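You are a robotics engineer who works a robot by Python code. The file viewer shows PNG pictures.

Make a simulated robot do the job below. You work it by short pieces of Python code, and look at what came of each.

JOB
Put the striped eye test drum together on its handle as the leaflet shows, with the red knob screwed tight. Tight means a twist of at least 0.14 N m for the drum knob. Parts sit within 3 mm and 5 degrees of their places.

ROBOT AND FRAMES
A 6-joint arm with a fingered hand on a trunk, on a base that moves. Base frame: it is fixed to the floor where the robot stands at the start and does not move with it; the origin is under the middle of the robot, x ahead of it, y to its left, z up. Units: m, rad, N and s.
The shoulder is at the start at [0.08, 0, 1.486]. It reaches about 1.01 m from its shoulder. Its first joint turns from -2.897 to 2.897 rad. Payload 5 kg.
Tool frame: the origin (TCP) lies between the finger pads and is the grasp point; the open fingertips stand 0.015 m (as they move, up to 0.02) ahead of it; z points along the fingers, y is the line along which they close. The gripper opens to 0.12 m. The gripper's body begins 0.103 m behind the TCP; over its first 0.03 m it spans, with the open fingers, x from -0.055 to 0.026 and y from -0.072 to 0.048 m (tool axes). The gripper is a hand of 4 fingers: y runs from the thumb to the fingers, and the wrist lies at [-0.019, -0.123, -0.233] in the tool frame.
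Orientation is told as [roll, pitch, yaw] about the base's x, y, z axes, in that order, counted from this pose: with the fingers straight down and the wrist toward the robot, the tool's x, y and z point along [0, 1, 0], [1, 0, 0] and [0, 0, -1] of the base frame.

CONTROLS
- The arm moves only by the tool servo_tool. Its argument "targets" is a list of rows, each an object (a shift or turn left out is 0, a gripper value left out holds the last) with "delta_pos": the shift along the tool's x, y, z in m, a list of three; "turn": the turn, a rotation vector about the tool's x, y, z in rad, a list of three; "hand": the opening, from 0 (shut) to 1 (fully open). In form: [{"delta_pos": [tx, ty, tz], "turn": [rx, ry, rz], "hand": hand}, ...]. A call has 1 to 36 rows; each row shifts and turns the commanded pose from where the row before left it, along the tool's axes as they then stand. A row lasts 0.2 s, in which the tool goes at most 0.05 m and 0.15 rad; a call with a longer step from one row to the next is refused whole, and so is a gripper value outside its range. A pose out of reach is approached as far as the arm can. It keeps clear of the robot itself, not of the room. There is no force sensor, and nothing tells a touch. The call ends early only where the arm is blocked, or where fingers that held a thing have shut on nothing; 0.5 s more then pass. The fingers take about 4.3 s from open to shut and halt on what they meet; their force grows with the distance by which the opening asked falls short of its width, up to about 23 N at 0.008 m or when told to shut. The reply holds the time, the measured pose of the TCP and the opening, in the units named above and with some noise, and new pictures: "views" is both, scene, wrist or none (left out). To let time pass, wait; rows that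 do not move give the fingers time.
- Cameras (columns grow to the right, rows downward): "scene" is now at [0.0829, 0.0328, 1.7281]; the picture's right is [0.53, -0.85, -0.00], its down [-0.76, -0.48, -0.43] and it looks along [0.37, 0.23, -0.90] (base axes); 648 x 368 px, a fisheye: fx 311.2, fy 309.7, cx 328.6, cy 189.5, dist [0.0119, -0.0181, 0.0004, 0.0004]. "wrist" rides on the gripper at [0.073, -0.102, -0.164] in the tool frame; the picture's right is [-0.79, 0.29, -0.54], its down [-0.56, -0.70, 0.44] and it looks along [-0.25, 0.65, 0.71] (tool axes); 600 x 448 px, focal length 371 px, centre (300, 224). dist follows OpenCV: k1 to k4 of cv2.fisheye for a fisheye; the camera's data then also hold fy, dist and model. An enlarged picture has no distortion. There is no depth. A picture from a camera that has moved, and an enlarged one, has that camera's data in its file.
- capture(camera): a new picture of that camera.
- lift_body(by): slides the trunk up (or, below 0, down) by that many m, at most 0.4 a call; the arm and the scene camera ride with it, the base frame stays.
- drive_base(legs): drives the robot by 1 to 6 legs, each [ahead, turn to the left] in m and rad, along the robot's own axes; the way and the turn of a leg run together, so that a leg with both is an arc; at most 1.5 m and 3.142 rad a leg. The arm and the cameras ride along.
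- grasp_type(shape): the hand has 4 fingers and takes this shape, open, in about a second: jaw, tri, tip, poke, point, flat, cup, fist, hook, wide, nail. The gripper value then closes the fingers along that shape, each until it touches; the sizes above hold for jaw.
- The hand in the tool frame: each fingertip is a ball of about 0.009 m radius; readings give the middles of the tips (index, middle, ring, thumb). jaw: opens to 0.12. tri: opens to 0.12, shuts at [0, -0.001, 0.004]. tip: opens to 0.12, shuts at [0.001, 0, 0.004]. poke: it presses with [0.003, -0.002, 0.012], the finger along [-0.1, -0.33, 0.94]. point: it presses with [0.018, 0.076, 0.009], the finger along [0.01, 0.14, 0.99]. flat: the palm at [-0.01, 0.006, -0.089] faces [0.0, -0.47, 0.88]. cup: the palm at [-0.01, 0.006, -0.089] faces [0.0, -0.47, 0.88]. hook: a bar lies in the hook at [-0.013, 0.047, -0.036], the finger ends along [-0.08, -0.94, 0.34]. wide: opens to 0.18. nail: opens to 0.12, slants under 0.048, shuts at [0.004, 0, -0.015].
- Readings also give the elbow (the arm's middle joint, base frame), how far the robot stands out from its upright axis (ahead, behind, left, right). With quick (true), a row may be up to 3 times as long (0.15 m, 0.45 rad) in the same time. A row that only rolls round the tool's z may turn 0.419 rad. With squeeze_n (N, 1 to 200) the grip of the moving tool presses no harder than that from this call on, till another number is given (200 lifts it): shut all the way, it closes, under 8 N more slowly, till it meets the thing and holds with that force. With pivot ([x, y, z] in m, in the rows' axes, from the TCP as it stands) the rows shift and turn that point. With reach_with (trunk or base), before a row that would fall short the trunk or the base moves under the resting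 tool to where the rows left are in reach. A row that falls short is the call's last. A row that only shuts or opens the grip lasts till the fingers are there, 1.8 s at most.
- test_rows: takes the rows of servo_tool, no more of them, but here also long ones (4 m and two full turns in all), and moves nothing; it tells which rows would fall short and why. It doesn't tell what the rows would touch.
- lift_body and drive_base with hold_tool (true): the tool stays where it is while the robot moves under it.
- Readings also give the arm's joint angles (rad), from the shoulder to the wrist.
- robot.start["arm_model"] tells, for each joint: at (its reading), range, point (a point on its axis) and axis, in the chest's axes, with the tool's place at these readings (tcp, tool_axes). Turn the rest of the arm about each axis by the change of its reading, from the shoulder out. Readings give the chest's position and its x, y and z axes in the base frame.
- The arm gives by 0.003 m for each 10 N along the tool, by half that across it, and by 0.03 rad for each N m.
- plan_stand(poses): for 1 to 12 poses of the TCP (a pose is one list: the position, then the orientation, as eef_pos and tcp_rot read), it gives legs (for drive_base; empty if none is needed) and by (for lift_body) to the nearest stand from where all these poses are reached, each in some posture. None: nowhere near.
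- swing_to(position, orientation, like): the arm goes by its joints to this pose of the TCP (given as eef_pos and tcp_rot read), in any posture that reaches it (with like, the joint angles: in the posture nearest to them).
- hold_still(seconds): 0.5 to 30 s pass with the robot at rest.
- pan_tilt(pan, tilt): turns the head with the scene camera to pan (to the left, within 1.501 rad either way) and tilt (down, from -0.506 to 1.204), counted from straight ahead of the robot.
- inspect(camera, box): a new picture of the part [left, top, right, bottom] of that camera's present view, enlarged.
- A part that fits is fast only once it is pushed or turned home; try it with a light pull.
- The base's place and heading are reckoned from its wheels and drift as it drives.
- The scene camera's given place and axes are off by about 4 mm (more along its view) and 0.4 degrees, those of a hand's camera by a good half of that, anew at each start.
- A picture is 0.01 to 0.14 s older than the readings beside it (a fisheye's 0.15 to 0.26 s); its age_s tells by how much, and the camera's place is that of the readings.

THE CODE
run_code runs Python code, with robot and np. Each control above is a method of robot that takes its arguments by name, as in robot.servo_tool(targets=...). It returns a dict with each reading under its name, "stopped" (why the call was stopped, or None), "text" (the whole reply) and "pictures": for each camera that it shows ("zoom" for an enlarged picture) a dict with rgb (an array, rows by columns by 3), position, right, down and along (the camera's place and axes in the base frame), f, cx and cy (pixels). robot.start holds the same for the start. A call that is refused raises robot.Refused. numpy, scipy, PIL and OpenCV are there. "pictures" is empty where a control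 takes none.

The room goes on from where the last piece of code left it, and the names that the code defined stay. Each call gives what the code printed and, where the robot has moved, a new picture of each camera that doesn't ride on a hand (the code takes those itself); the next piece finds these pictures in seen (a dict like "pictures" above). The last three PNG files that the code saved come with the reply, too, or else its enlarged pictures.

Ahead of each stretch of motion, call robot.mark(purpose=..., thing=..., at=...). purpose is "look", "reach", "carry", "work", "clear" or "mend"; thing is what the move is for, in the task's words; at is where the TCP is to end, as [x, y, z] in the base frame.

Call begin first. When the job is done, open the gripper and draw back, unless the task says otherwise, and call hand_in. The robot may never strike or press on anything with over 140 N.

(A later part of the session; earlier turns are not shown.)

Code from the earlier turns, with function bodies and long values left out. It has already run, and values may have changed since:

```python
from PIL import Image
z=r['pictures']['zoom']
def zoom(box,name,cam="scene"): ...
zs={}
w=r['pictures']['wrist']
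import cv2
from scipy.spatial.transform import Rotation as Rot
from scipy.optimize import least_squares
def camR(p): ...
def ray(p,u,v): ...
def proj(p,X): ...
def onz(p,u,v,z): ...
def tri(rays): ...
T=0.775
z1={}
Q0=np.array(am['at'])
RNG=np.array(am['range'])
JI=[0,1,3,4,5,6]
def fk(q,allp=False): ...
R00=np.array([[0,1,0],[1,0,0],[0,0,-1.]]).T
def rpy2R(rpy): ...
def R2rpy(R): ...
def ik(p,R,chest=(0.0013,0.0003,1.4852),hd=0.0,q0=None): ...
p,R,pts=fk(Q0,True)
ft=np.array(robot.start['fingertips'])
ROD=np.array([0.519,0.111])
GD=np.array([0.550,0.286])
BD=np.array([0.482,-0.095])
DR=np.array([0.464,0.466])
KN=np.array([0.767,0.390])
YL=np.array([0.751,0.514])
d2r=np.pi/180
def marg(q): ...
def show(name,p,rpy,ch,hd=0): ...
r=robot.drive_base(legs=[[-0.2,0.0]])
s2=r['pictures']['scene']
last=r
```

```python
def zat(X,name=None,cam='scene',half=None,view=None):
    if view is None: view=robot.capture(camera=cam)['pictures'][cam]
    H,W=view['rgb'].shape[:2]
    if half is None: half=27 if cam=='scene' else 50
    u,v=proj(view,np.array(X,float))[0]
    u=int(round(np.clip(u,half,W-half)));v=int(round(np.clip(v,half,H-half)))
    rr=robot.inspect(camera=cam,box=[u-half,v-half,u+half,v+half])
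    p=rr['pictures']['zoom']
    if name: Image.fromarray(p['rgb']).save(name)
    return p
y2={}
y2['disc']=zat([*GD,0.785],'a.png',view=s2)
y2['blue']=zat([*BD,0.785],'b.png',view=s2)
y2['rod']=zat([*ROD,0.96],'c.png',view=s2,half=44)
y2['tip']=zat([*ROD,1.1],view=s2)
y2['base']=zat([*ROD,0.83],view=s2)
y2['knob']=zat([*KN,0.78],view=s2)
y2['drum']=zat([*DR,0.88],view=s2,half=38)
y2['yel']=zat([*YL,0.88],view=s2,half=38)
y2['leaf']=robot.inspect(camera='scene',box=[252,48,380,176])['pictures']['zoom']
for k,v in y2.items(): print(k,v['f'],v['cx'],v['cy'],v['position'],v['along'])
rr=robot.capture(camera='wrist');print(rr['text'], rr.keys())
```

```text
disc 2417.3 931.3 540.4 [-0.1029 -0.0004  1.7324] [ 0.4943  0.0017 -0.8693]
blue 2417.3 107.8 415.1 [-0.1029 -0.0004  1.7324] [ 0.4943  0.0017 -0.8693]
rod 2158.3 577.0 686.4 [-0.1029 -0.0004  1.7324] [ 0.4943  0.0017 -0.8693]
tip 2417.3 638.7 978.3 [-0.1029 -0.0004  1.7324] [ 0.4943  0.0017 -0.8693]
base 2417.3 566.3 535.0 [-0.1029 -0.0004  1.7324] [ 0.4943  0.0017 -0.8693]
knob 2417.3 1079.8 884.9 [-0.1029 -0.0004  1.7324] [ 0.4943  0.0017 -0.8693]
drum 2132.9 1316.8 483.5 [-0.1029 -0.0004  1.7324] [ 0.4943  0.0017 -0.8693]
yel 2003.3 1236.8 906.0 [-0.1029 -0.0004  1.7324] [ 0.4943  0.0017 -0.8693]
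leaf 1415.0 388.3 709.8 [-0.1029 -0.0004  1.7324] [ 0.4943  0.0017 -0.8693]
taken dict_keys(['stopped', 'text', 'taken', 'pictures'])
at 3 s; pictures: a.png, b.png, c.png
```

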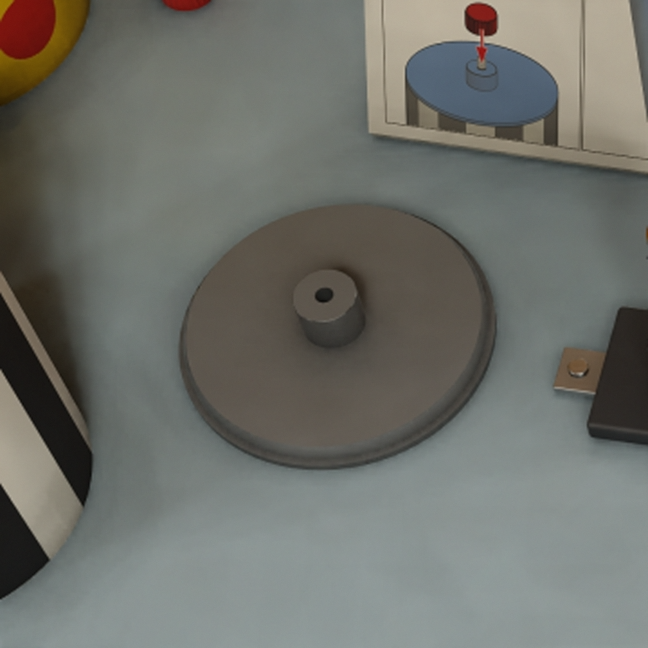

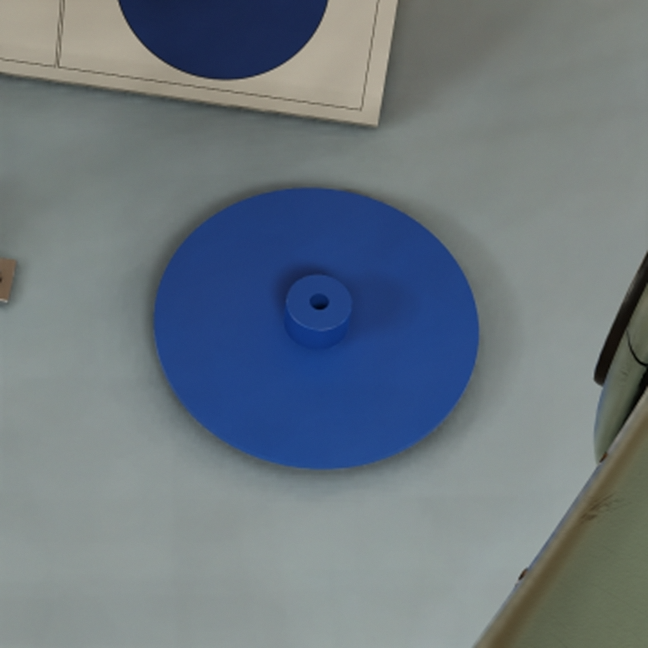

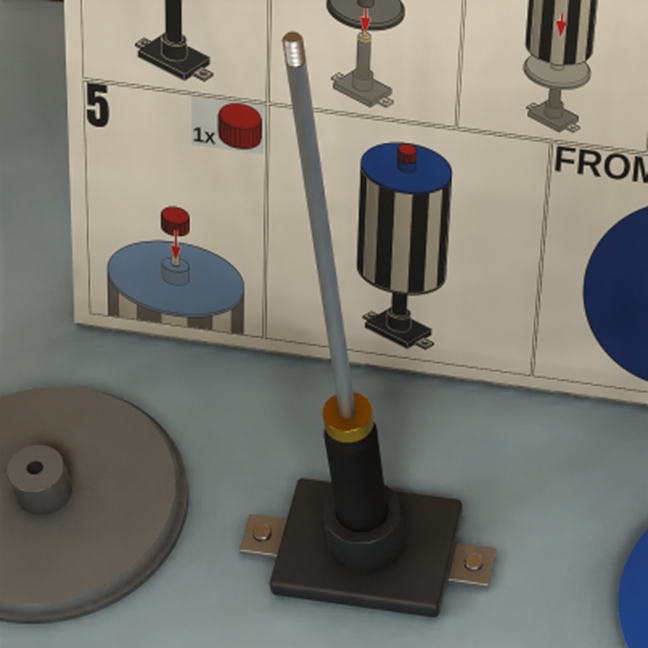

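```python
from scipy.ndimage import map_coordinates, gaussian_filter
def circ(c,rad,n=(0,0,1),a=None):
    n=np.array(n,float);n/=np.linalg.norm(n);e1=np.array([1,0,0.])-n*n[0];e1/=np.linalg.norm(e1);e2=np.cross(n,e1)
    if a is None: a=np.linspace(0,2*np.pi,120,endpoint=False)
    return np.array(c)+rad*(np.outer(np.cos(a),e1)+np.outer(np.sin(a),e2))
def edges(p,c,rad,n=(0,0,1),a=None,k=4,thr=1.0,sig=0.8):
    if a is None: a=np.linspace(0,2*np.pi,120,endpoint=False)
    im=gaussian_filter(p['rgb'].astype(float),(sig,sig,0))
    P=proj(p,circ(c,rad,n,a));P2=proj(p,circ(c,rad,n,a+1e-3));t=P2-P;t/=np.linalg.norm(t,axis=1)[:,None];N=np.stack([t[:,1],-t[:,0]],1)
    s=np.arange(-k,k+.01,0.25);out=[]
    H,W=im.shape[:2]
    for Pi,Ni,ti in zip(P,N,t):
        if not(k+2<Pi[0]<W-k-2 and k+2<Pi[1]<H-k-2): continue
        prof=0
        for o in(-1,0,1):
            xy=Pi+np.outer(s,Ni)+o*ti-0.5
            prof=prof+np.stack([map_coordinates(im[...,ch],[xy[:,1]+Ni[1]*.5,xy[:,0]+Ni[0]*.5],order=1)-map_coordinates(im[...,ch],[xy[:,1]-Ni[1]*.5,xy[:,0]-Ni[0]*.5],order=1) for ch in range(3)],1)/3
        g=np.linalg.norm(prof,axis=1);i=int(np.argmax(g))
        if g[i]>thr and 0<i<len(s)-1:
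            lo=max(0,i-3);hi=min(len(s),i+4);ww=np.clip(g[lo:hi]-0.7*g[i],0,None)
            out.append(Pi+Ni*(ww@s[lo:hi])/ww.sum())
    return np.array(out).reshape(-1,2)
def cres(p,pts,c,rad,n=(0,0,1)):
    P=proj(p,circ(c,rad,n,np.linspace(0,2*np.pi,721)))
    D=((pts[:,None,:]-P[None,:-1])**2).sum(2);i=D.argmin(1)
    t=P[i+1]-P[i];t/=np.linalg.norm(t,axis=1)[:,None];d=pts-P[i]
    return d[:,0]*t[:,1]-d[:,1]*t[:,0]
def fitc(p,c,rad,free='xyr',n=(0,0,1),a=None,ks=(5,3,2),thr=1.0):
    v=dict(x=c[0],y=c[1],z=c[2],r=rad)
    for k in ks:
        pts=edges(p,[v['x'],v['y'],v['z']],v['r'],n,a,k,thr)
        def f(x):
            u=dict(v);u.update(zip(free,x));return cres(p,pts,[u['x'],u['y'],u['z']],u['r'],n)
        s=least_squares(f,[v[q] for q in free],loss='cauchy',f_scale=0.5,x_scale=0.001);v.update(zip(free,s.x))
    return np.array([v['x'],v['y'],v['z']]),v['r'],pts,float(np.median(np.abs(s.fun)))
def overlay(p,curves=(),pts=(),name='a.png',box=None,scale=1):
    im=p['rgb'];x0=y0=0
    if box is not None: x0,y0,x1,y1=[int(b) for b in box];x0=max(x0,0);y0=max(y0,0);im=im[y0:y1,x0:x1]
    im=cv2.resize(im,None,fx=scale,fy=scale,interpolation=cv2.INTER_CUBIC).copy()
    for C in curves:
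        for u,v in proj(p,C): cv2.circle(im,(int((u-x0)*scale),int((v-y0)*scale)),1,(0,255,0),-1)
    for C in pts:
        for u,v in np.atleast_2d(C): cv2.circle(im,(int((u-x0)*scale),int((v-y0)*scale)),1,(255,0,255),-1)
    if name: Image.fromarray(im).save(name)
    return im
def near(p,c,half=80,flip=False,N=60):
    a0=np.arctan2(p['position'][1]-c[1],p['position'][0]-c[0])+(np.pi if flip else 0);return a0+np.linspace(-half,half,N)*d2r
p=y2['disc']
c,rh,pts,e=fitc(p,onz(p,324.5,295.5,0.805),0.015);print('grey hub top',c,rh,e)
c2,r2_,_,e=fitc(p,c,0.0045,ks=(3,2));print('hole',c2,r2_,e)
c3,_,_,e=fitc(p,c-[0,0,0.02],rh,'z',a=near(p,c,60));print('hub foot',c3,e)
c4,r4,_,e=fitc(p,c-[0,0,0.032],0.075,'zr',a=near(p,c,88));print('disc foot',c4,r4,e)
overlay(p,[circ(c,rh),circ(c2,r2_),circ(c3,rh),circ(c4,r4)],box=[160,180,520,490],scale=3)
p=y2['blue']
c,rh,pts,e=fitc(p,onz(p,319,302,0.80),0.015);print('blue hub top',c,rh,e)
c2,r2_,_,e=fitc(p,c,0.0045,ks=(3,2));print('hole',c2,r2_,e)
c4,r4,_,e=fitc(p,c-[0,0,0.018],0.075,'zr',a=near(p,c,88,True));print('disc top',c4,r4,e)
c5,r5,_,e=fitc(p,c-[0,0,0.02],r4,'z',a=near(p,c,60));print('disc lower edge',c5,r5,e)
overlay(p,[circ(c,rh),circ(c2,r2_),circ(c4,r4),circ(c5,r5)],box=[140,170,500,490],scale=3,name='b.png')
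print('tip',tri([ray(y2['rod'],293,39),ray(z1['rod'],255,75)]))
print('collar',tri([ray(y2['rod'],348,412),ray(z1['rod'],330,416)]))
print('screw',tri([ray(y2['rod'],262,532),ray(z1['rod'],232,515)]),tri([ray(y2['rod'],474,561),ray(z1['rod'],482,552)]))
Image.fromarray(y2['drum']['rgb']).save('c.png')
```

```text
grey hub top [0.5553 0.2859 0.805 ] 0.014902141640821693 0.23436006303128165
hole [0.5557 0.2862 0.805 ] 0.0042626500632606205 0.04302433441490472
hub foot [0.5553 0.2859 0.7832] 0.15600266352061395
disc foot [0.5553 0.2859 0.7717] 0.07529029304663329 0.19969514350577897
blue hub top [ 0.4864 -0.0946  0.8   ] 0.01503547964924632 0.1450097643876107
hole [ 0.487  -0.0948  0.8   ] 0.0042972594728120225 0.05478145509980685
disc top [ 0.4864 -0.0946  0.7839] 0.07487687145949712 0.23168828574416198
disc lower edge [ 0.4864 -0.0946  0.7791] 0.07487687145949712 0.2040290397628518
tip (array([0.5183, 0.1097, 1.1388]), [0.0003213350606066725, 0.0003213350606065718])
collar (array([0.5199, 0.1108, 0.9014]), [0.0002717158077074387, 0.00027171580770736655])
screw (array([0.5315, 0.1679, 0.7808]), [0.0003843138681571395, 0.0003843138681572323]) (array([0.5135, 0.0554, 0.7812]), [0.00038318494064277104, 0.0003831849406427741])
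at 3 s; pictures: a.png, b.png, c.png
```

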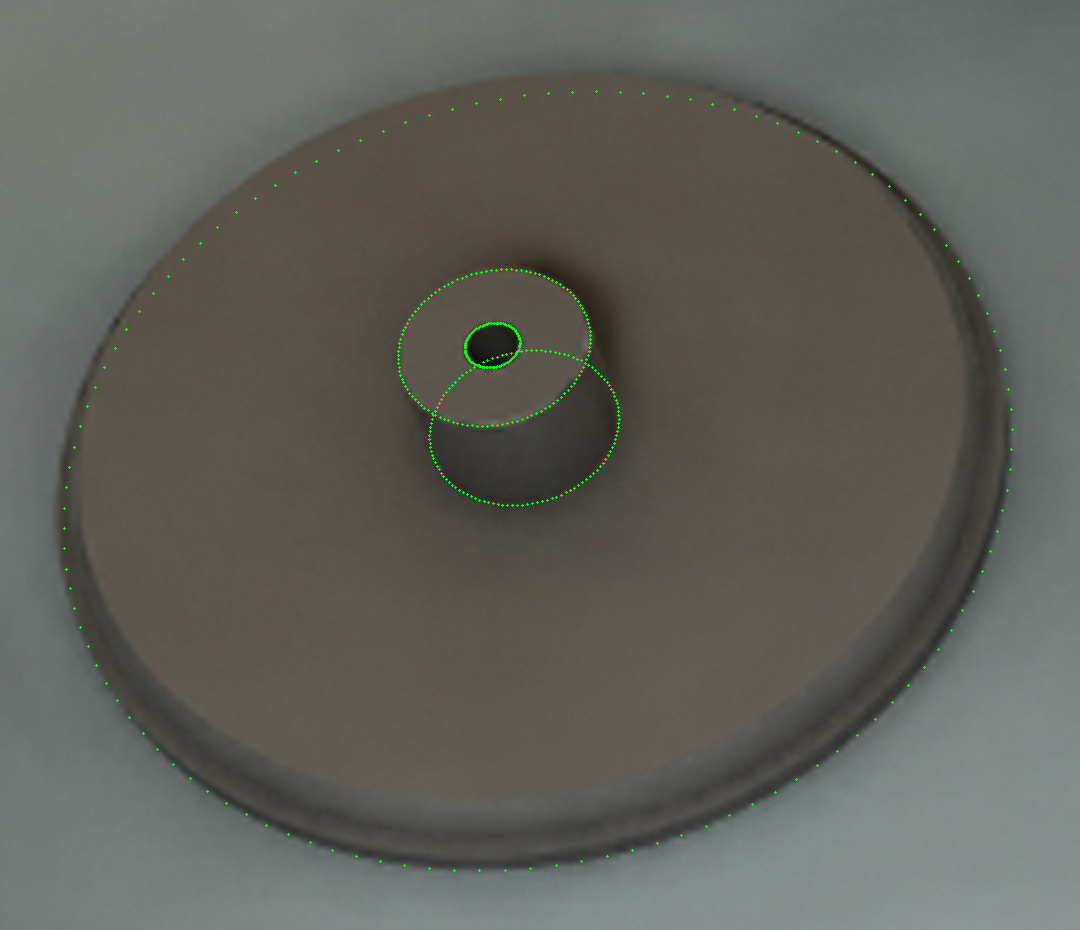

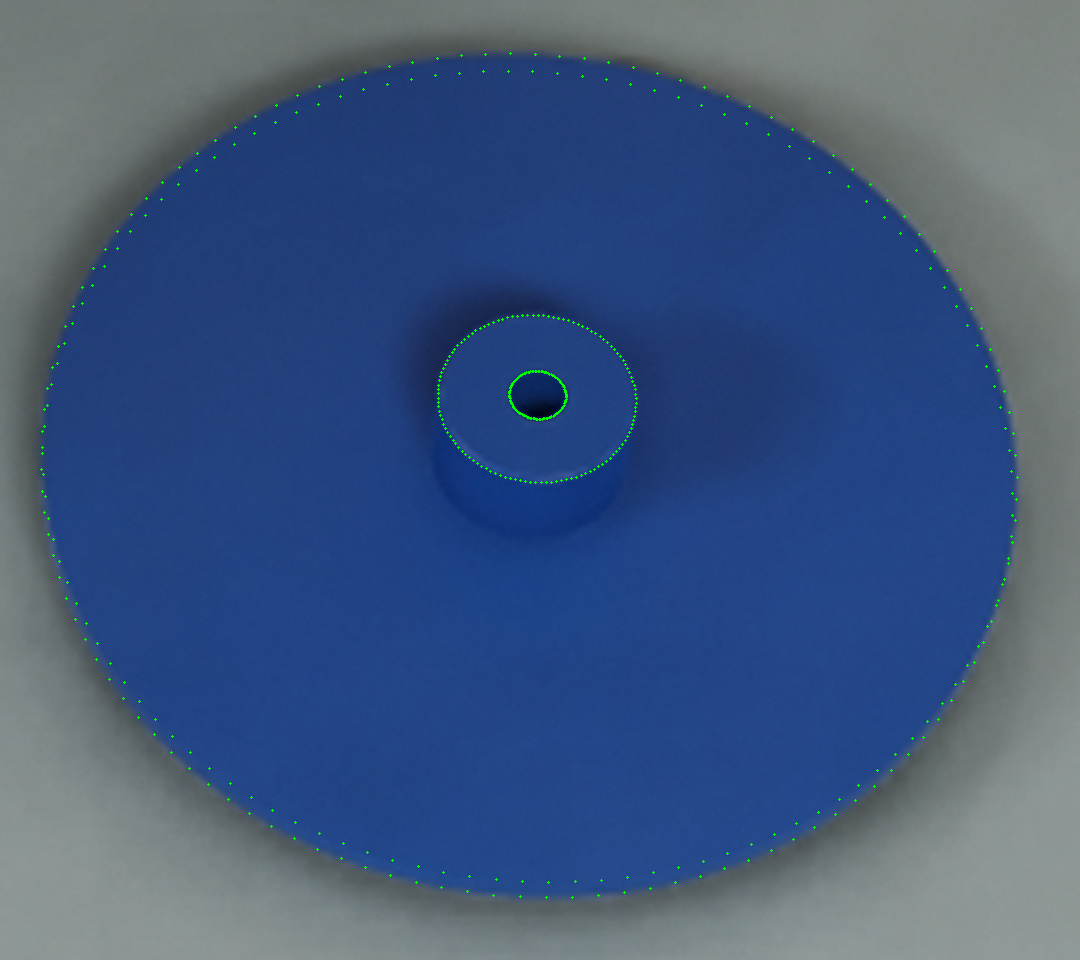

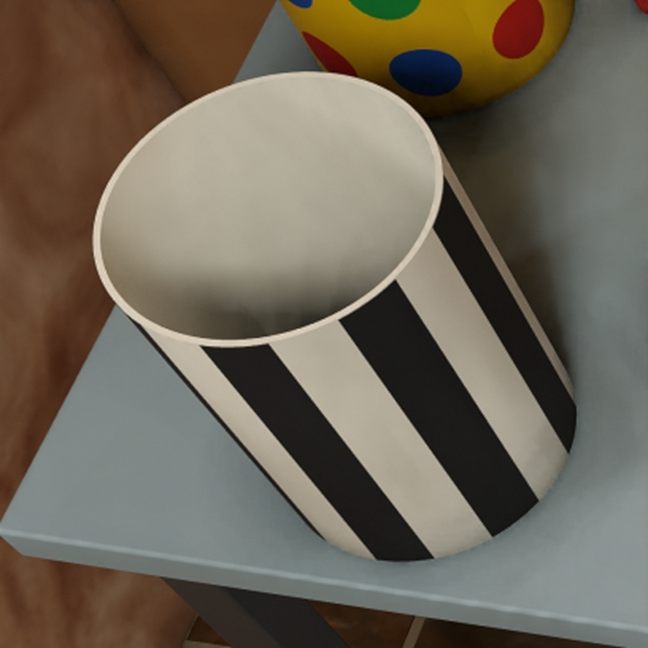

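```python
from scipy.interpolate import CubicSpline, PchipInterpolator
from scipy.spatial.transform import Slerp
def pose(r=None):
    r=r or last
    return np.array(r['eef_pos'],float), rpy2R(r['tcp_rot'])
def mkpath(ctrl,R1=None,hand=None,vmax=0.04,wmax=0.12,rspan=(0,1),hspan=(0,1),start=None,nmin=2):
    # Bezier from the present pose through control points, eased in and out
    p0,R0=start or pose()
    if R1 is None: R1=R0
    C=np.vstack([p0,np.array(ctrl,float)]);t=np.linspace(0,1,400)
    from math import comb
    n=len(C)-1;B=sum(comb(n,i)*np.outer(t**i*(1-t)**(n-i),C[i]) for i in range(n+1))
    s=np.r_[0,np.cumsum(np.linalg.norm(np.diff(B,axis=0),axis=1))];L=s[-1];s=s/L if L>1e-9 else t
    rv=Rot.from_matrix(R1@R0.T).as_rotvec()
    h0=np.clip(last['gripper_width']/(0.18 if last['shape']=='wide' else 0.12),0,1)
    for N in range(nmin,200):
        k=np.arange(N)+.5;vv=np.minimum(1,np.minimum(k,N-k)/2.5);u=np.cumsum(vv)/vv.sum()
        ur=np.clip((u-rspan[0])/(rspan[1]-rspan[0]),0,1)
        if np.diff(np.r_[0,u]).max()*L<=vmax and np.diff(np.r_[0,ur]).max()*np.linalg.norm(rv)<=wmax: break
    uh=np.clip((u-hspan[0])/(hspan[1]-hspan[0]),0,1)
    return [(np.array([np.interp(a,s,B[:,j]) for j in range(3)]),Rot.from_rotvec(rv*b).as_matrix()@R0,None if hand is None else float(h0+(hand-h0)*c)) for a,b,c in zip(u,ur,uh)]
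def rows(path,start=None):
    p,R=start or pose();out=[]
    for P,Q,h in path:
        d=dict(delta_pos=(R.T@(P-p)).tolist(),turn=Rot.from_matrix(R.T@Q).as_rotvec().tolist())
        if h is not None: d['hand']=float(np.clip(h,0,1))
        out.append(d);p,R=P,Q
    return out
LOG=[]
def brief(r):
    print('t',r['clock'],'stop',r['stopped'],'pos',r['eef_pos'],'rpy',np.round(np.array(r['tcp_rot'])/d2r,2),'w',r['gripper_width'],'\n  q',r['joint angles'],'chest',r['chest position'],r['chest axes'][0],'\n  tips',r['fingertips'])
def go(path,**kw):
    global last
    r=robot.servo_tool(targets=rows(path),**kw);last=r;LOG.append(r);brief(r)
    print('  err mm',np.round((np.array(r['eef_pos'])-path[-1][0])*1000,1))
    if r['stopped']: print(r['text'])
    return r
def check(path):
    q=np.array(last['joint angles']);ch=last['chest position'];hd=np.arctan2(last['chest axes'][0][1],last['chest axes'][0][0]);m=[];dq=0
    for P,Q,h in path:
        q1,e=ik(P,Q,ch,hd,q);dq=max(dq,np.abs(q1-q).max());q=q1;m.append((e,marg(q)))
    m=np.array(m);print('rows',len(path),'maxerr %.4f minmarg %.2f maxdq %.2f'%(m[:,0].max(),m[:,1].min(),dq),'q end',np.round(q,2))
robot.mark(purpose="reach", thing="grey disc", at=[0.553,0.286,0.805])
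last=robot.grasp_type(shape='tip');brief(last)
Rg=rpy2R(np.array([30,0,-25])*d2r)
pth=mkpath([[0.47,0.0,1.27],[0.53,0.34,1.30],[0.553,0.29,1.08],[0.553,0.286,0.87]],Rg,hand=0.45,rspan=(0.15,0.8))
check(pth)
for i,(P,Q,h) in enumerate(pth): print(i,P,np.round(R2rpy(Q)/d2r),round(h,2))
print(robot.test_rows(targets=rows(pth+[(np.array([0.553,0.286,0.80]),Rg,None)]))['text'])
```

```text
t 4.1 stop None pos [0.5136, -0.2787, 1.2577] rpy [0.06 0.   0.06] w 0.1158 
  q [0.529, 0.89, 0.0, 1.532, 0.319, -1.831, -0.351] chest [-0.2031, -0.0009, 1.4862] [1.0, 0.0023, 0.0003] 
  tips [[0.0014, 0.0628, 0.0053], [-0.0115, -0.0041, -0.0538], [-0.0327, -0.0092, -0.0597], [-0.0005, -0.0705, 0.0025]]
rows 24 maxerr 0.0000 minmarg 0.03 maxdq 0.13 q end [-0.4   0.47  0.    0.97 -0.29 -0.68  1.17]
0 [ 0.5124 -0.2708  1.2581] [0. 0. 0.] 0.96
1 [ 0.5092 -0.2472  1.2591] [0. 0. 0.] 0.95
2 [ 0.505  -0.2077  1.2609] [0. 0. 0.] 0.92
3 [ 0.502  -0.1681  1.2626] [0. 0. 0.] 0.9
4 [ 0.5001 -0.1284  1.2638] [ 1. -0. -1.] 0.87
5 [ 0.4993 -0.0887  1.2643] [ 3. -1. -3.] 0.85
6 [ 0.4994 -0.0489  1.264 ] [ 5. -1. -4.] 0.83
7 [ 0.5004 -0.0092  1.2624] [ 8. -1. -6.] 0.8
8 [0.5022 0.0304 1.2593] [10. -1. -8.] 0.78
9 [0.5049 0.0697 1.2542] [ 12.  -2. -10.] 0.76
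10 [0.5085 0.1085 1.2463] [ 14.  -2. -12.] 0.73
11 [0.5129 0.1463 1.2349] [ 16.  -2. -13.] 0.71
12 [0.5181 0.1823 1.2189] [ 18.  -2. -15.] 0.68
13 [0.5239 0.215  1.1972] [ 20.  -1. -17.] 0.66
14 [0.53   0.2426 1.1693] [ 23.  -1. -19.] 0.64
15 [0.5358 0.2633 1.136 ] [ 25.  -1. -21.] 0.61
16 [0.5409 0.277  1.0991] [ 27.  -1. -22.] 0.59
17 [0.545  0.2849 1.0604] [ 29.  -0. -24.] 0.56
18 [0.5481 0.2884 1.0209] [ 30.   0. -25.] 0.54
19 [0.5504 0.2892 0.9812] [ 30.   0. -25.] 0.52
20 [0.552  0.2883 0.9415] [ 30.   0. -25.] 0.49
21 [0.5528 0.2869 0.9018] [ 30.   0. -25.] 0.47
22 [0.553  0.2862 0.8779] [ 30.   0. -25.] 0.45
23 [0.553 0.286 0.87 ] [ 30.   0. -25.] 0.45
every row is in reach
fingertips at the last pose, as now bent (base frame): [[0.611, 0.262, 0.795], [0.533, 0.254, 0.839], [0.52, 0.236, 0.834], [0.49, 0.316, 0.797]]
at 4 s; pictures: scene
```

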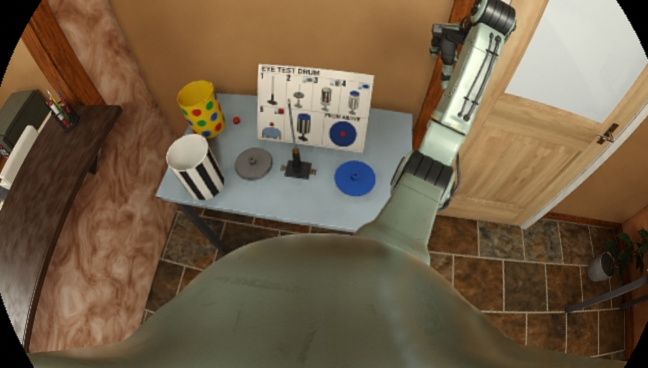

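```python
def retime(dense,u0,u1,vmax=0.04,wmax=0.12):
    # dense: list of poses, evenly spaced; a part of it, eased in and out
    P=np.array([d[0] for d in dense]);s=np.r_[0,np.cumsum(np.linalg.norm(np.diff(P,axis=0),axis=1))];L=s[-1];s/=L
    sl=Slerp(s,Rot.from_matrix([d[1] for d in dense]))
    for N in range(2,100):
        k=np.arange(N)+.5;vv=np.minimum(1,np.minimum(k,N-k)/2.0);u=np.clip(u0+(u1-u0)*np.r_[0,np.cumsum(vv)/vv.sum()],0,1)
        Rs=sl(u)
        if np.diff(u).max()*L<=vmax and (Rs[1:]*Rs[:-1].inv()).magnitude().max()<=wmax: break
    H=None if dense[0][2] is None else [d[2] for d in dense]
    return [(np.array([np.interp(a,s,P[:,j]) for j in range(3)]),Rs[i+1].as_matrix(),None if H is None else float(np.interp(a,s,H))) for i,a in enumerate(u[1:])]
y3={}
sv=robot.capture(camera='scene')['pictures']['scene']
for k,X,h in [('disc',[*GD,0.785],27),('blue',[*BD,0.785],27),('tip',[*ROD,1.1],27),('base',[*ROD,0.83],27),('knob',[*KN,0.78],27),('drum',[*DR,0.88],38),('rod',[*ROD,0.96],44)]:
    y3[k]=zat(X,view=sv,half=h)
dense=mkpath([[0.50,0.0,1.23],[0.54,0.34,1.28],[0.553,0.29,1.08],[0.553,0.286,0.87]],Rg,hand=0.45,rspan=(0.15,0.8),vmax=0.008)
seg=retime(dense,0,0.36);check(seg)
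r=go(seg,views='both')
W={}
W[1]=dict(r=r,full=r['pictures']['wrist'])
Image.fromarray(W[1]['full']['rgb']).save('a.png')
W[1]['tip']=zat([*ROD,1.13],'b.png','wrist',view=W[1]['full'])
```

```text
rows 10 maxerr 0.0000 minmarg 0.09 maxdq 0.09 q end [ 0.03  0.69  0.    1.88  0.07 -1.88  0.21]
t 6.5 stop None pos [0.517, 0.0243, 1.238] rpy [ 9.63 -1.43 -7.91] w 0.0921 
  q [0.033, 0.686, 0.0, 1.883, 0.07, -1.883, 0.208] chest [-0.2026, -0.0009, 1.4862] [1.0, 0.0023, -0.0001] 
  tips [[-0.0003, 0.0549, 0.0046], [-0.0118, -0.0041, -0.0564], [-0.0326, -0.0085, -0.0652], [0.0016, -0.0569, 0.0041]]
  err mm [ 0.2  0.4 -0.4]
at 7 s; pictures: scene, a.png, b.png
```

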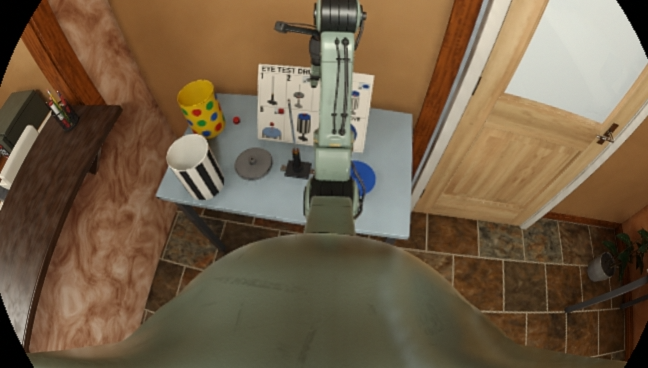

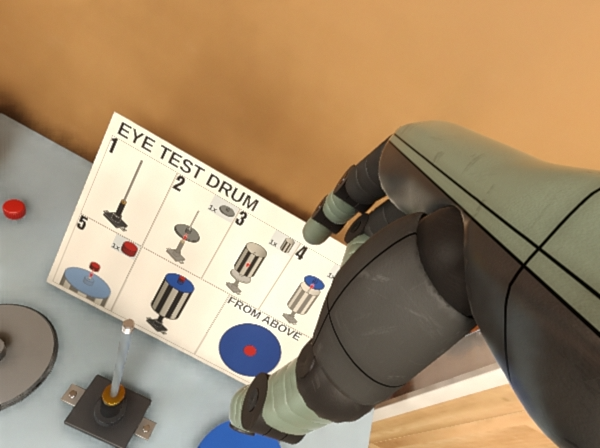

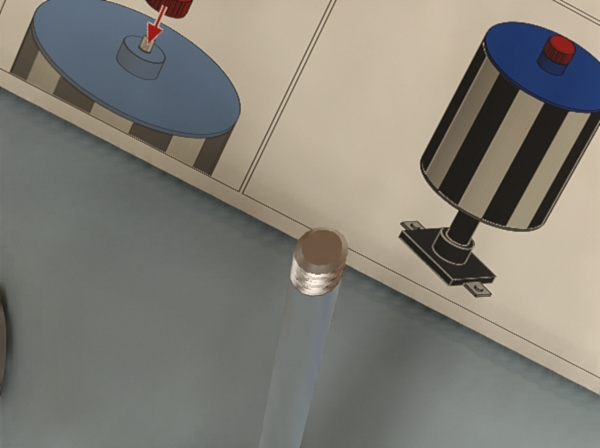

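```python
LEAF=np.array([0.71,0.06,0.90])
def inview(p,X,m=10):
    c=(np.array(X)-p['position'])@camR(p)
    if c[2]<=0: return False
    u,v=proj(p,np.array(X,float))[0];H,Wd=p['rgb'].shape[:2];return m<u<Wd-m and m<v<H-m
def collect(k,r,extra={}):
    W[k]=dict(r=r,full=r['pictures']['wrist'] if 'wrist' in r['pictures'] else robot.capture(camera='wrist')['pictures']['wrist']);f=W[k]['full']
    for n,(X,h) in {**dict(tip=([*ROD,1.135],50),base=([*ROD,0.84],60),knob=([*KN,0.785],50),leafL=([0.735,0.2,0.9],100),leafR=([0.69,-0.03,0.87],100)),**extra}.items():
        if inview(f,X): W[k][n]=zat(X,None,'wrist',h,f)
    print(k,list(W[k].keys()))
collect(1,r)
seg=retime(dense,0.36,0.76);check(seg)
r=go(seg,views='both')
collect(2,r,dict(hub=([*GD,0.8],50)))
Image.fromarray(W[2]['full']['rgb']).save('a.png');Image.fromarray(W[2]['hub']['rgb']).save('b.png');Image.fromarray(W[1]['base']['rgb']).save('c.png')
```

```text
1 ['r', 'full', 'tip', 'base', 'knob', 'leafL', 'leafR']
rows 11 maxerr 0.0000 minmarg 0.13 maxdq 0.10 q end [-0.4   0.5   0.    1.54 -0.19 -1.27  0.96]
t 9.1 stop None pos [0.5474, 0.2812, 1.0693] rpy [ 28.13  -0.34 -23.43] w 0.0678 
  q [-0.401, 0.497, 0.0, 1.541, -0.192, -1.267, 0.962] chest [-0.2026, -0.0008, 1.4862] [1.0, 0.0023, -0.0001] 
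  tips [[-0.0003, 0.0431, 0.0049], [-0.0118, -0.0041, -0.0564], [-0.0329, -0.0079, -0.065], [-0.0004, -0.0439, 0.004]]
  err mm [ 0.3 -0.9 -1.3]
2 ['r', 'full', 'base', 'knob', 'leafL', 'leafR', 'hub']
at 9 s; pictures: scene, a.png, b.png, c.png
```

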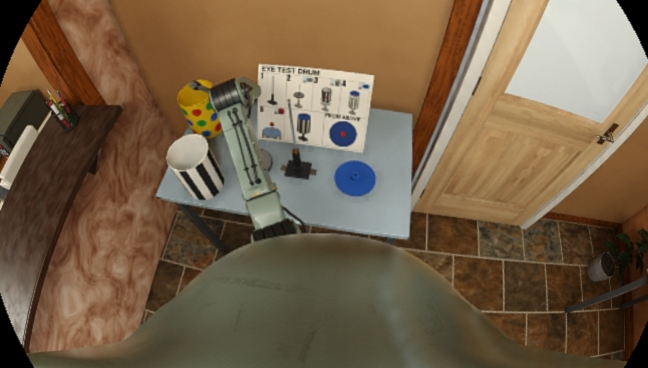

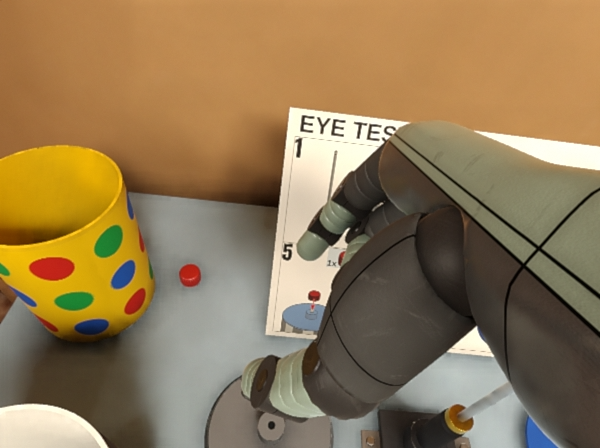

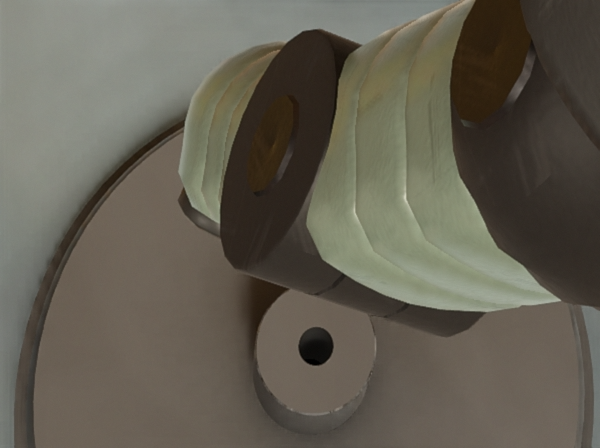

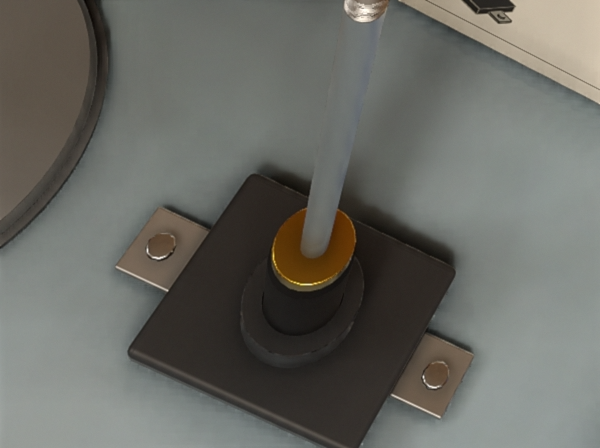

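```python
S={}
def scollect(k,r=None,items=None):
    sv=robot.capture(camera='scene')['pictures']['scene'];S[k]=dict(r=r or last,full=sv)
    for n,(X,h) in (items or dict(tip=([*ROD,1.1],27),base=([*ROD,0.83],27),blue=([*BD,0.785],27),leafL=([0.745,0.18,0.9],42),leafR=([0.70,-0.04,0.9],42))).items():
        S[k][n]=zat(X,view=sv,half=h)
scollect(2)
def grid(ims,name,cols=2,size=None):
    h=max(i.shape[0] for i in ims);w_=max(i.shape[1] for i in ims);rws=(len(ims)+cols-1)//cols
    G=np.zeros((h*rws,w_*cols,3),np.uint8)
    for k,i in enumerate(ims): G[k//cols*h:k//cols*h+i.shape[0],k%cols*w_:k%cols*w_+i.shape[1]]=i
    Image.fromarray(G).save(name)
grid([W[2]['base']['rgb'],W[2]['knob']['rgb'],W[2]['leafL']['rgb'],W[1]['knob']['rgb']],'a.png')
grid([W[1]['leafL']['rgb'],W[1]['leafR']['rgb']],'b.png')
grid([S[2]['leafL']['rgb'],S[2]['leafR']['rgb'],S[2]['tip']['rgb'],S[2]['base']['rgb']],'c.png')
for k in (1,2):
    p,R=pose(W[k]['r'])
    for n in ['full','base','knob']:
        print(k,n,R.T@(W[k][n]['position']-p),Rot.from_matrix(R.T@camR(W[k][n])).as_rotvec(),W[k][n]['f'],W[k][n]['cx'],W[k][n]['cy'],W[k][n]['age_s'])
```

```text
1 full [ 0.0718 -0.1014 -0.1632] [-0.6073  0.8391  2.4537] 370.9 300.0 224.0 0.102
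1 base [ 0.0718 -0.1014 -0.1632] [-0.6073  0.8391  2.4537] 1384.6 1009.3 -388.3 0.102
1 knob [ 0.0718 -0.1014 -0.1632] [-0.6073  0.8391  2.4537] 1661.5 1344.0 318.1 0.102
2 full [ 0.0741 -0.1025 -0.1634] [-0.6092  0.8379  2.4545] 370.9 300.0 224.0 0.107
2 base [ 0.0741 -0.1025 -0.1634] [-0.6092  0.8379  2.4545] 1384.6 -230.1 -388.3 0.107
2 knob [ 0.0741 -0.1025 -0.1634] [-0.6092  0.8379  2.4545] 1661.5 806.2 22.4 0.107
at 9 s; pictures: a.png, b.png, c.png
```

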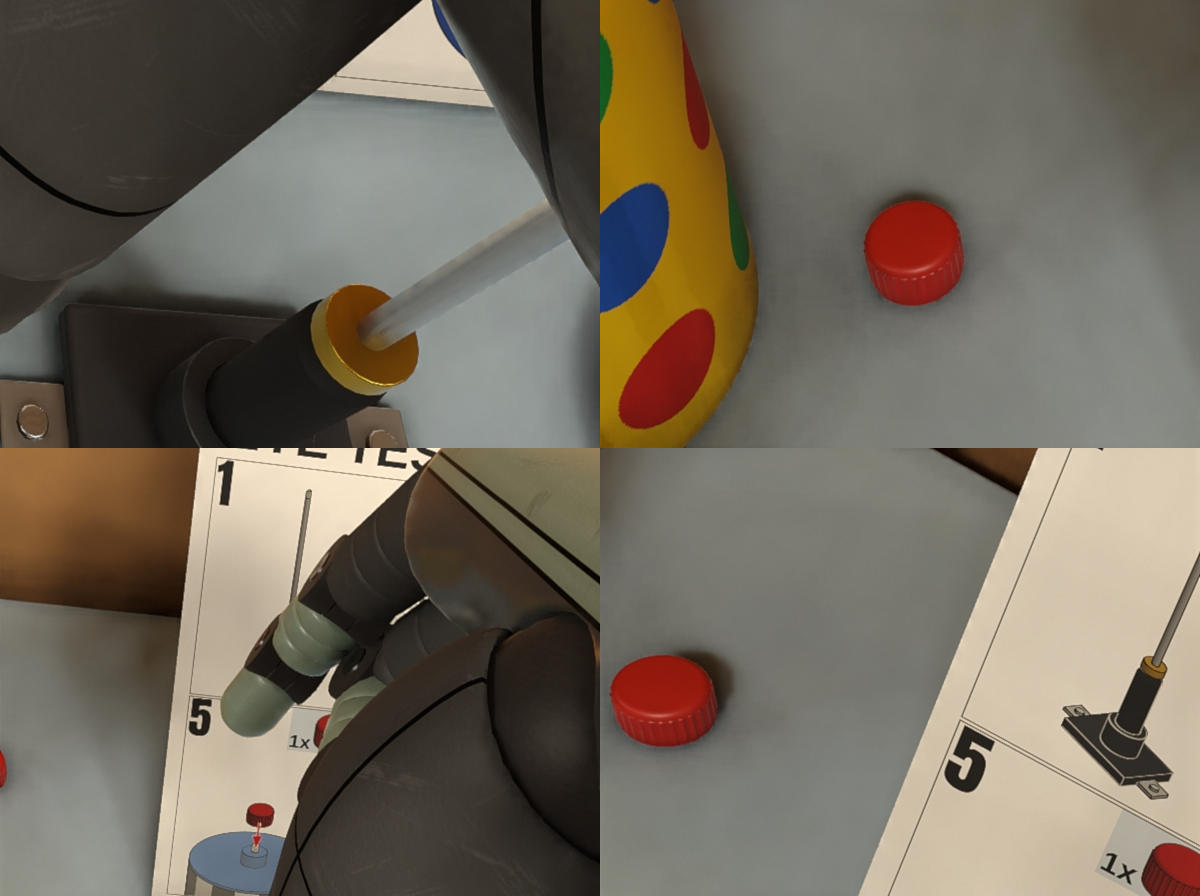

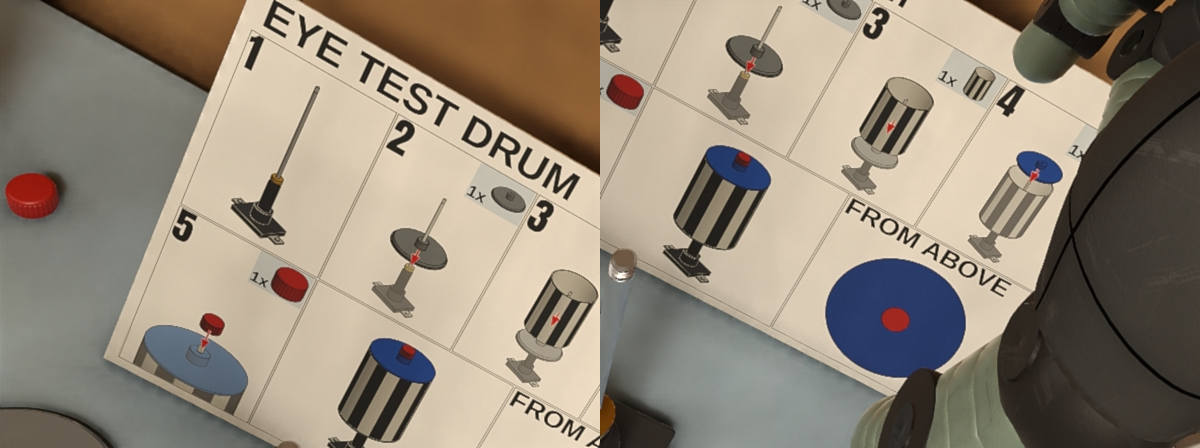

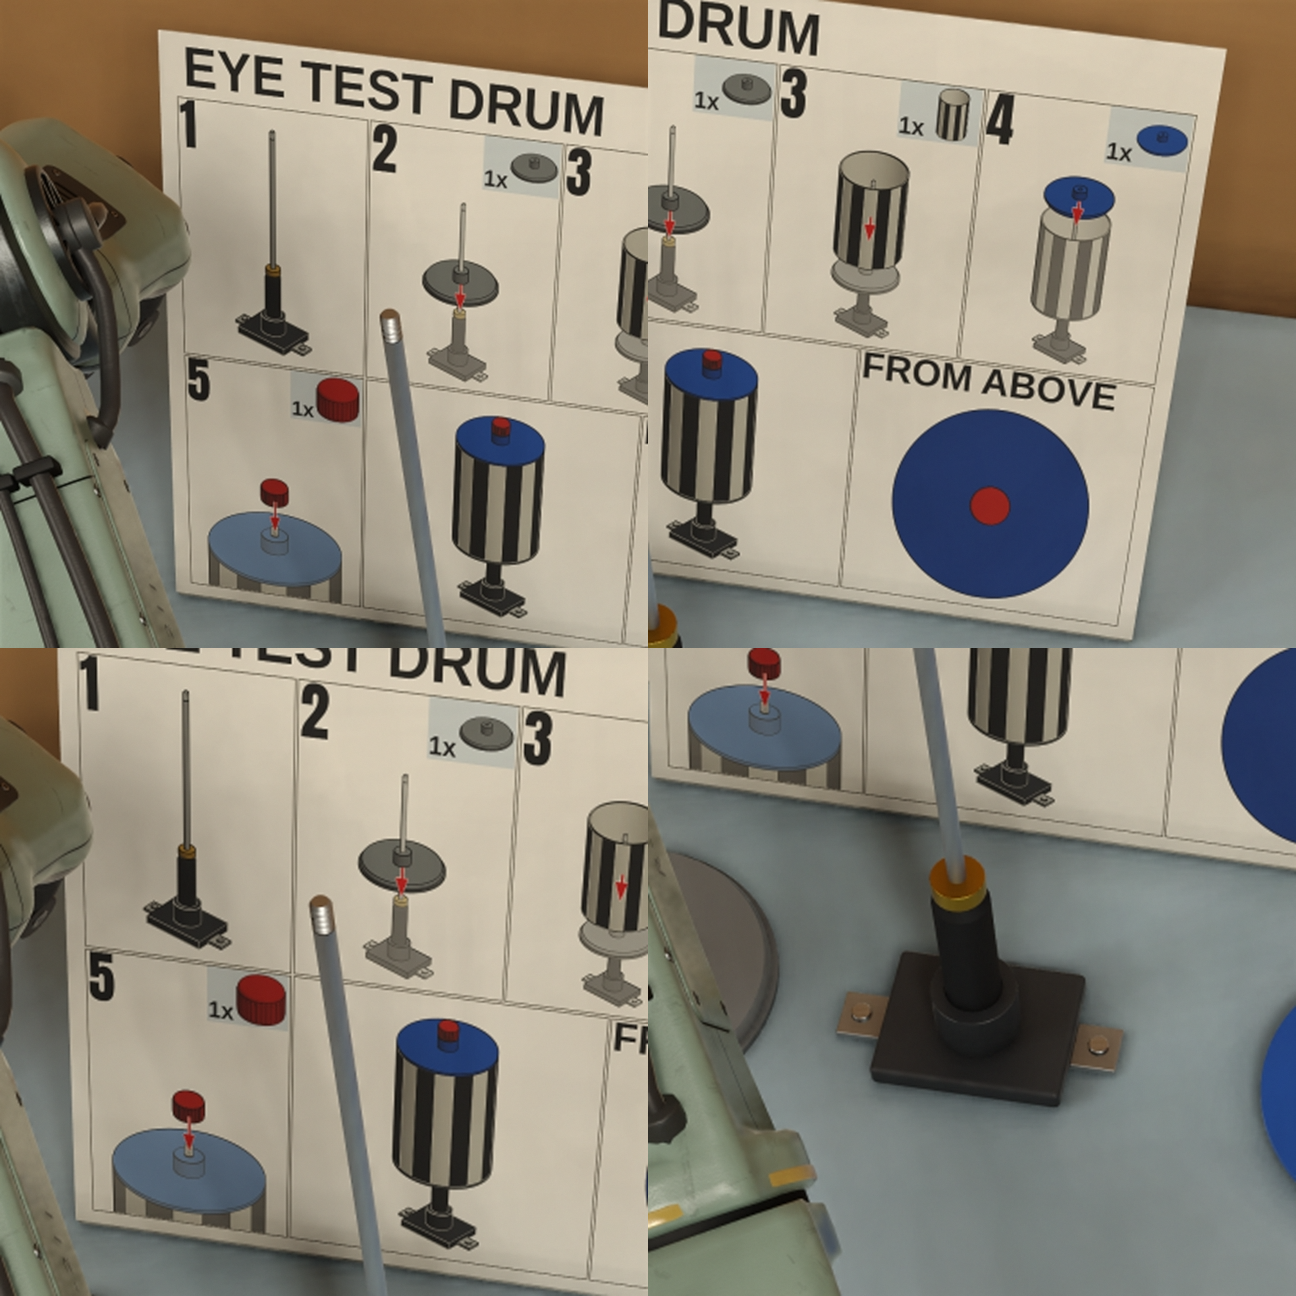

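```python
def fkr(r):
    Rc=np.array(r['chest axes']).T;p,R=fk(np.array(r['joint angles']));return Rc@p+r['chest position'],Rc@R
for nm,r_,c in [('start',robot.start,w),('1',W[1]['r'],W[1]['full']),('2',W[2]['r'],W[2]['full'])]:
    pf,Rf=fkr(r_);pe,Re=pose(r_)
    print(nm,'eef-fk',np.round((pe-pf)*1e3,1),np.round(Rot.from_matrix(Re@Rf.T).as_rotvec()*1e3,1),'cam in fk',Rf.T@(c['position']-pf),Rot.from_matrix(Rf.T@camR(c)).as_rotvec())
# leaflet plane
TL=tri([ray(S[2]['leafL'],159,30),ray(W[1]['full'],114.5,112.5),ray(W[2]['full'],290,107.5)]);print(TL)
BL=tri([ray(S[2]['leafL'],177,591),ray(W[1]['leafL'],104,356),ray(W[2]['full'],266,334)]);print(BL)
RD=tri([ray(S[2]['leafR'],990-648,506),ray(W[1]['leafR'],295.5,320)]);print(RD)
ln=np.cross(BL[0]-TL[0],RD[0]-TL[0]);ln/=np.linalg.norm(ln);lv=BL[0]-TL[0];print(np.linalg.norm(lv));lv/=np.linalg.norm(lv);lu=np.cross(ln,lv);lo=TL[0];print(ln,lu,lv)
def onleaf(p,u,v):
    o,d=ray(p,u,v);X=o+d*((lo-o)@ln)/(d@ln);return np.array([(X-lo)@lu,(X-lo)@lv])
def rect(p,uv,half,res=0.0005):
    g=np.arange(-half,half+1)*res;U,V=np.meshgrid(g,g)
    X=lo+np.outer(uv[0]+U.ravel(),lu)+np.outer(uv[1]+V.ravel(),lv);P=(proj(p,X)-0.5).astype(np.float32).reshape(len(g),len(g),2)
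    return cv2.remap(cv2.cvtColor(p['rgb'],cv2.COLOR_RGB2GRAY).astype(np.float32),P[...,0],P[...,1],cv2.INTER_CUBIC)
LM={}
for n,(u,v) in dict(E=(203,68),TE=(335,82),UM=(560,112),one=(190,122),st1=(273,330),five=(200,378),kn=(335,400),kn5=(274,495),two=(384,148),d2=(460,282),top=(500,434),st6=(493,597),three=(578,170)).items():
    uv=onleaf(S[2]['leafL'],u,v);LM['L'+n]=(uv,rect(S[2]['leafL'],uv,28))
for n,(u,v) in dict(FR=(882,367),VE=(1098,395),dot=(990,506),four=(1001,118),b4=(1160,140),d4=(1078,200),st3=(860,318)).items():
    uv=onleaf(S[2]['leafR'],u-648,v);LM['L'+n]=(uv,rect(S[2]['leafR'],uv,28))
def matchleaf(p,sr=30):
    out={}
    for n,(uv,tp) in LM.items():
        if not inview(p,lo+uv[0]*lu+uv[1]*lv,5): continue
        im=rect(p,uv,28+sr);M=cv2.matchTemplate(gaussian_filter(im,1.2),gaussian_filter(tp,1.2),cv2.TM_CCOEFF_NORMED)
        j,i=np.unravel_index(M.argmax(),M.shape)
        if M[j,i]<0.94 or min(i,j)==0 or max(i,j)==2*sr: continue
        dx=.5*(M[j,i-1]-M[j,i+1])/(M[j,i-1]-2*M[j,i]+M[j,i+1]);dy=.5*(M[j-1,i]-M[j+1,i])/(M[j-1,i]-2*M[j,i]+M[j+1,i])
        q=uv+np.array([i+dx-sr,j+dy-sr])*0.0005;out[n]=proj(p,lo+q[0]*lu+q[1]*lv)[0]
    return out
OBS=[]  # view key, picture, landmark, pixel, sigma
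def addleaf(key,p,sg=0.5):
    m=matchleaf(p);print(key,list(m))
    for n,uv in m.items(): OBS.append((key,p,n,uv,sg))
for n in('leafL','leafR'): addleaf('S2',S[2][n]);addleaf('W1',W[1][n]);addleaf('A1',z1[n])
addleaf('A1',z1['leafB']);addleaf('A1',z1['rod']);addleaf('A0',z)
W[2]['leafT']=robot.inspect(camera='wrist',box=[270,95,380,185])['pictures']['zoom']
W[2]['leafB']=robot.inspect(camera='wrist',box=[250,230,360,340])['pictures']['zoom']
addleaf('W2',W[2]['leafT']);addleaf('W2',W[2]['leafB'])
def addcirc(key,p,n,uv,zz,rad,sg=0.5,ks=(4,2),**kw):
    c,rr,pts,e=fitc(p,onz(p,*uv,zz),rad,ks=ks,**kw);OBS.append((key,p,n,proj(p,c)[0],sg));print(key,n,c,round(rr,5),round(e,2),np.round(proj(p,c)[0],1))
    u,v=proj(p,c)[0];h=int(max(20,1.8*np.ptp(proj(p,circ(c,rr)),axis=0).max()/2));return cv2.resize(overlay(p,[circ(c,rr)[::4]],name=None,box=[u-h,v-h,u+h,v+h],scale=4),(300,300))
ims=[addcirc('W2',W[2]['hub'],'ghub',(316,346),0.808,0.0043),addcirc('S2',y3['disc'],'ghub',proj(y3['disc'],[0.5557,0.2862,0.805])[0],0.808,0.0043,sg=1),
addcirc('A0',zs['disc'],'ghub',(319,288),0.808,0.0043),
addcirc('W1',W[1]['tip'],'tip',(322,248),1.139,0.0032,ks=(3,2)),addcirc('S2',S[2]['tip'],'tip',(320.5,902-648),1.139,0.0032,ks=(2,1.5)),
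addcirc('A0',zs['c'],'tip',(412,246),1.139,0.0032,ks=(2,1.5)),addcirc('A1',z1['rod'],'tip',(255,74),1.139,0.0032,ks=(2,1.5)),
addcirc('W1',W[1]['base'],'collar',(314,246),0.901,0.012),addcirc('W2',W[2]['base'],'collar',(372,335),0.901,0.012),addcirc('S2',S[2]['base'],'collar',(957-648,877-648),0.901,0.012),
addcirc('A0',zs['base'],'collar',(371,280),0.901,0.012),addcirc('A1',z1['rod'],'collar',(330,416),0.901,0.012)]
grid(ims,'a.png',4)
```

```text
start eef-fk [-0.1  1.4  1.1] [ 0.9 -0.3  0.2] cam in fk [ 0.0727 -0.1017 -0.1642] [-0.6089  0.8402  2.4516]
1 eef-fk [0.3 0.2 0.9] [-1.  -0.7  0.6] cam in fk [ 0.0723 -0.1013 -0.1639] [-0.6081  0.8398  2.4524]
2 eef-fk [ 1.  -0.6 -0.2] [ 1.3 -1.   1.2] cam in fk [ 0.0735 -0.1015 -0.1634] [-0.6066  0.8385  2.4542]
(array([0.817 , 0.2561, 1.0287]), [0.011165006063484013, 0.005864788148959662, 0.005566191962641077])
(array([0.6616, 0.279 , 0.7866]), [0.004666994913121982, 0.005291029124512726, 0.0038082845555976225])
(array([ 0.6322, -0.0506,  0.8494]), [0.0014874573250487002, 0.0014874573250486618])
0.28859523377219803
[-0.8206  0.1768  0.5434] [-0.1915 -0.981   0.0299] [-0.5384  0.0795 -0.8389]
S2 ['LE', 'LTE', 'LUM', 'Lone', 'Lst1', 'Lfive', 'Lkn', 'Lkn5', 'Ltwo', 'Ld2', 'Ltop', 'Lst6', 'Lthree']
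W1 ['LTE', 'LUM', 'Lone', 'Lst1', 'Lfive', 'Lkn', 'Lkn5', 'Ltwo', 'Ld2', 'Ltop', 'Lthree', 'LFR', 'Lst3']
A1 ['LE', 'LTE', 'LUM', 'Lone', 'Lst1', 'Lfive', 'Lkn', 'Lkn5', 'Ltwo', 'Ld2', 'Ltop', 'Lthree']
S2 ['Ltop', 'Lst6', 'Lthree', 'LFR', 'LVE', 'Ldot', 'Lfour', 'Lb4', 'Ld4', 'Lst3']
W1 ['Ld2', 'Ltop', 'Lst6', 'LFR', 'LVE', 'Ldot', 'Lfour', 'Ld4', 'Lst3']
A1 ['Lthree', 'LFR', 'LVE', 'Lfour', 'Lb4', 'Ld4', 'Lst3']
A1 ['LFR', 'LVE', 'Ldot', 'Lst3']
A1 ['Lkn', 'Lkn5', 'Ltop', 'Lst6', 'LFR']
A0 ['LE', 'LTE', 'LUM', 'Lone', 'Lst1', 'Lfive', 'Lkn', 'Lkn5', 'Ltwo', 'Ld2', 'Ltop', 'Lst6', 'Lthree', 'LFR', 'LVE', 'Ldot', 'Lfour', 'Lb4', 'Ld4', 'Lst3']
W2 []
W2 ['Lkn5']
W2 ghub [0.5458 0.283  0.808 ] 0.00412 0.03 [316.  346.1]
S2 ghub [0.5521 0.2859 0.808 ] 0.00427 0.04 [323.5 297.1]
A0 ghub [0.5492 0.2855 0.808 ] 0.00426 0.05 [318.9 287.8]
W1 tip [0.515  0.1066 1.139 ] 0.00339 0.53 [320.5 248.3]
S2 tip [0.5177 0.1104 1.139 ] 0.00291 0.15 [320.1 253.1]
A0 tip [0.5145 0.1099 1.139 ] 0.00367 0.15 [412.7 247. ]
A1 tip [0.5187 0.1096 1.139 ] 0.00295 0.13 [254.3  73.4]
W1 collar [0.5158 0.1069 0.901 ] 0.0116 0.14 [314.6 244.7]
W2 collar [0.5157 0.1193 0.901 ] 0.01112 0.21 [372.2 334.2]
S2 collar [0.5195 0.1114 0.901 ] 0.01158 0.3 [309.3 228.3]
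A0 collar [0.517  0.1116 0.901 ] 0.0115 0.35 [371.  280.2]
A1 collar [0.5207 0.1107 0.901 ] 0.01154 0.27 [329.9 414.7]
at 9 s; pictures: a.png
```

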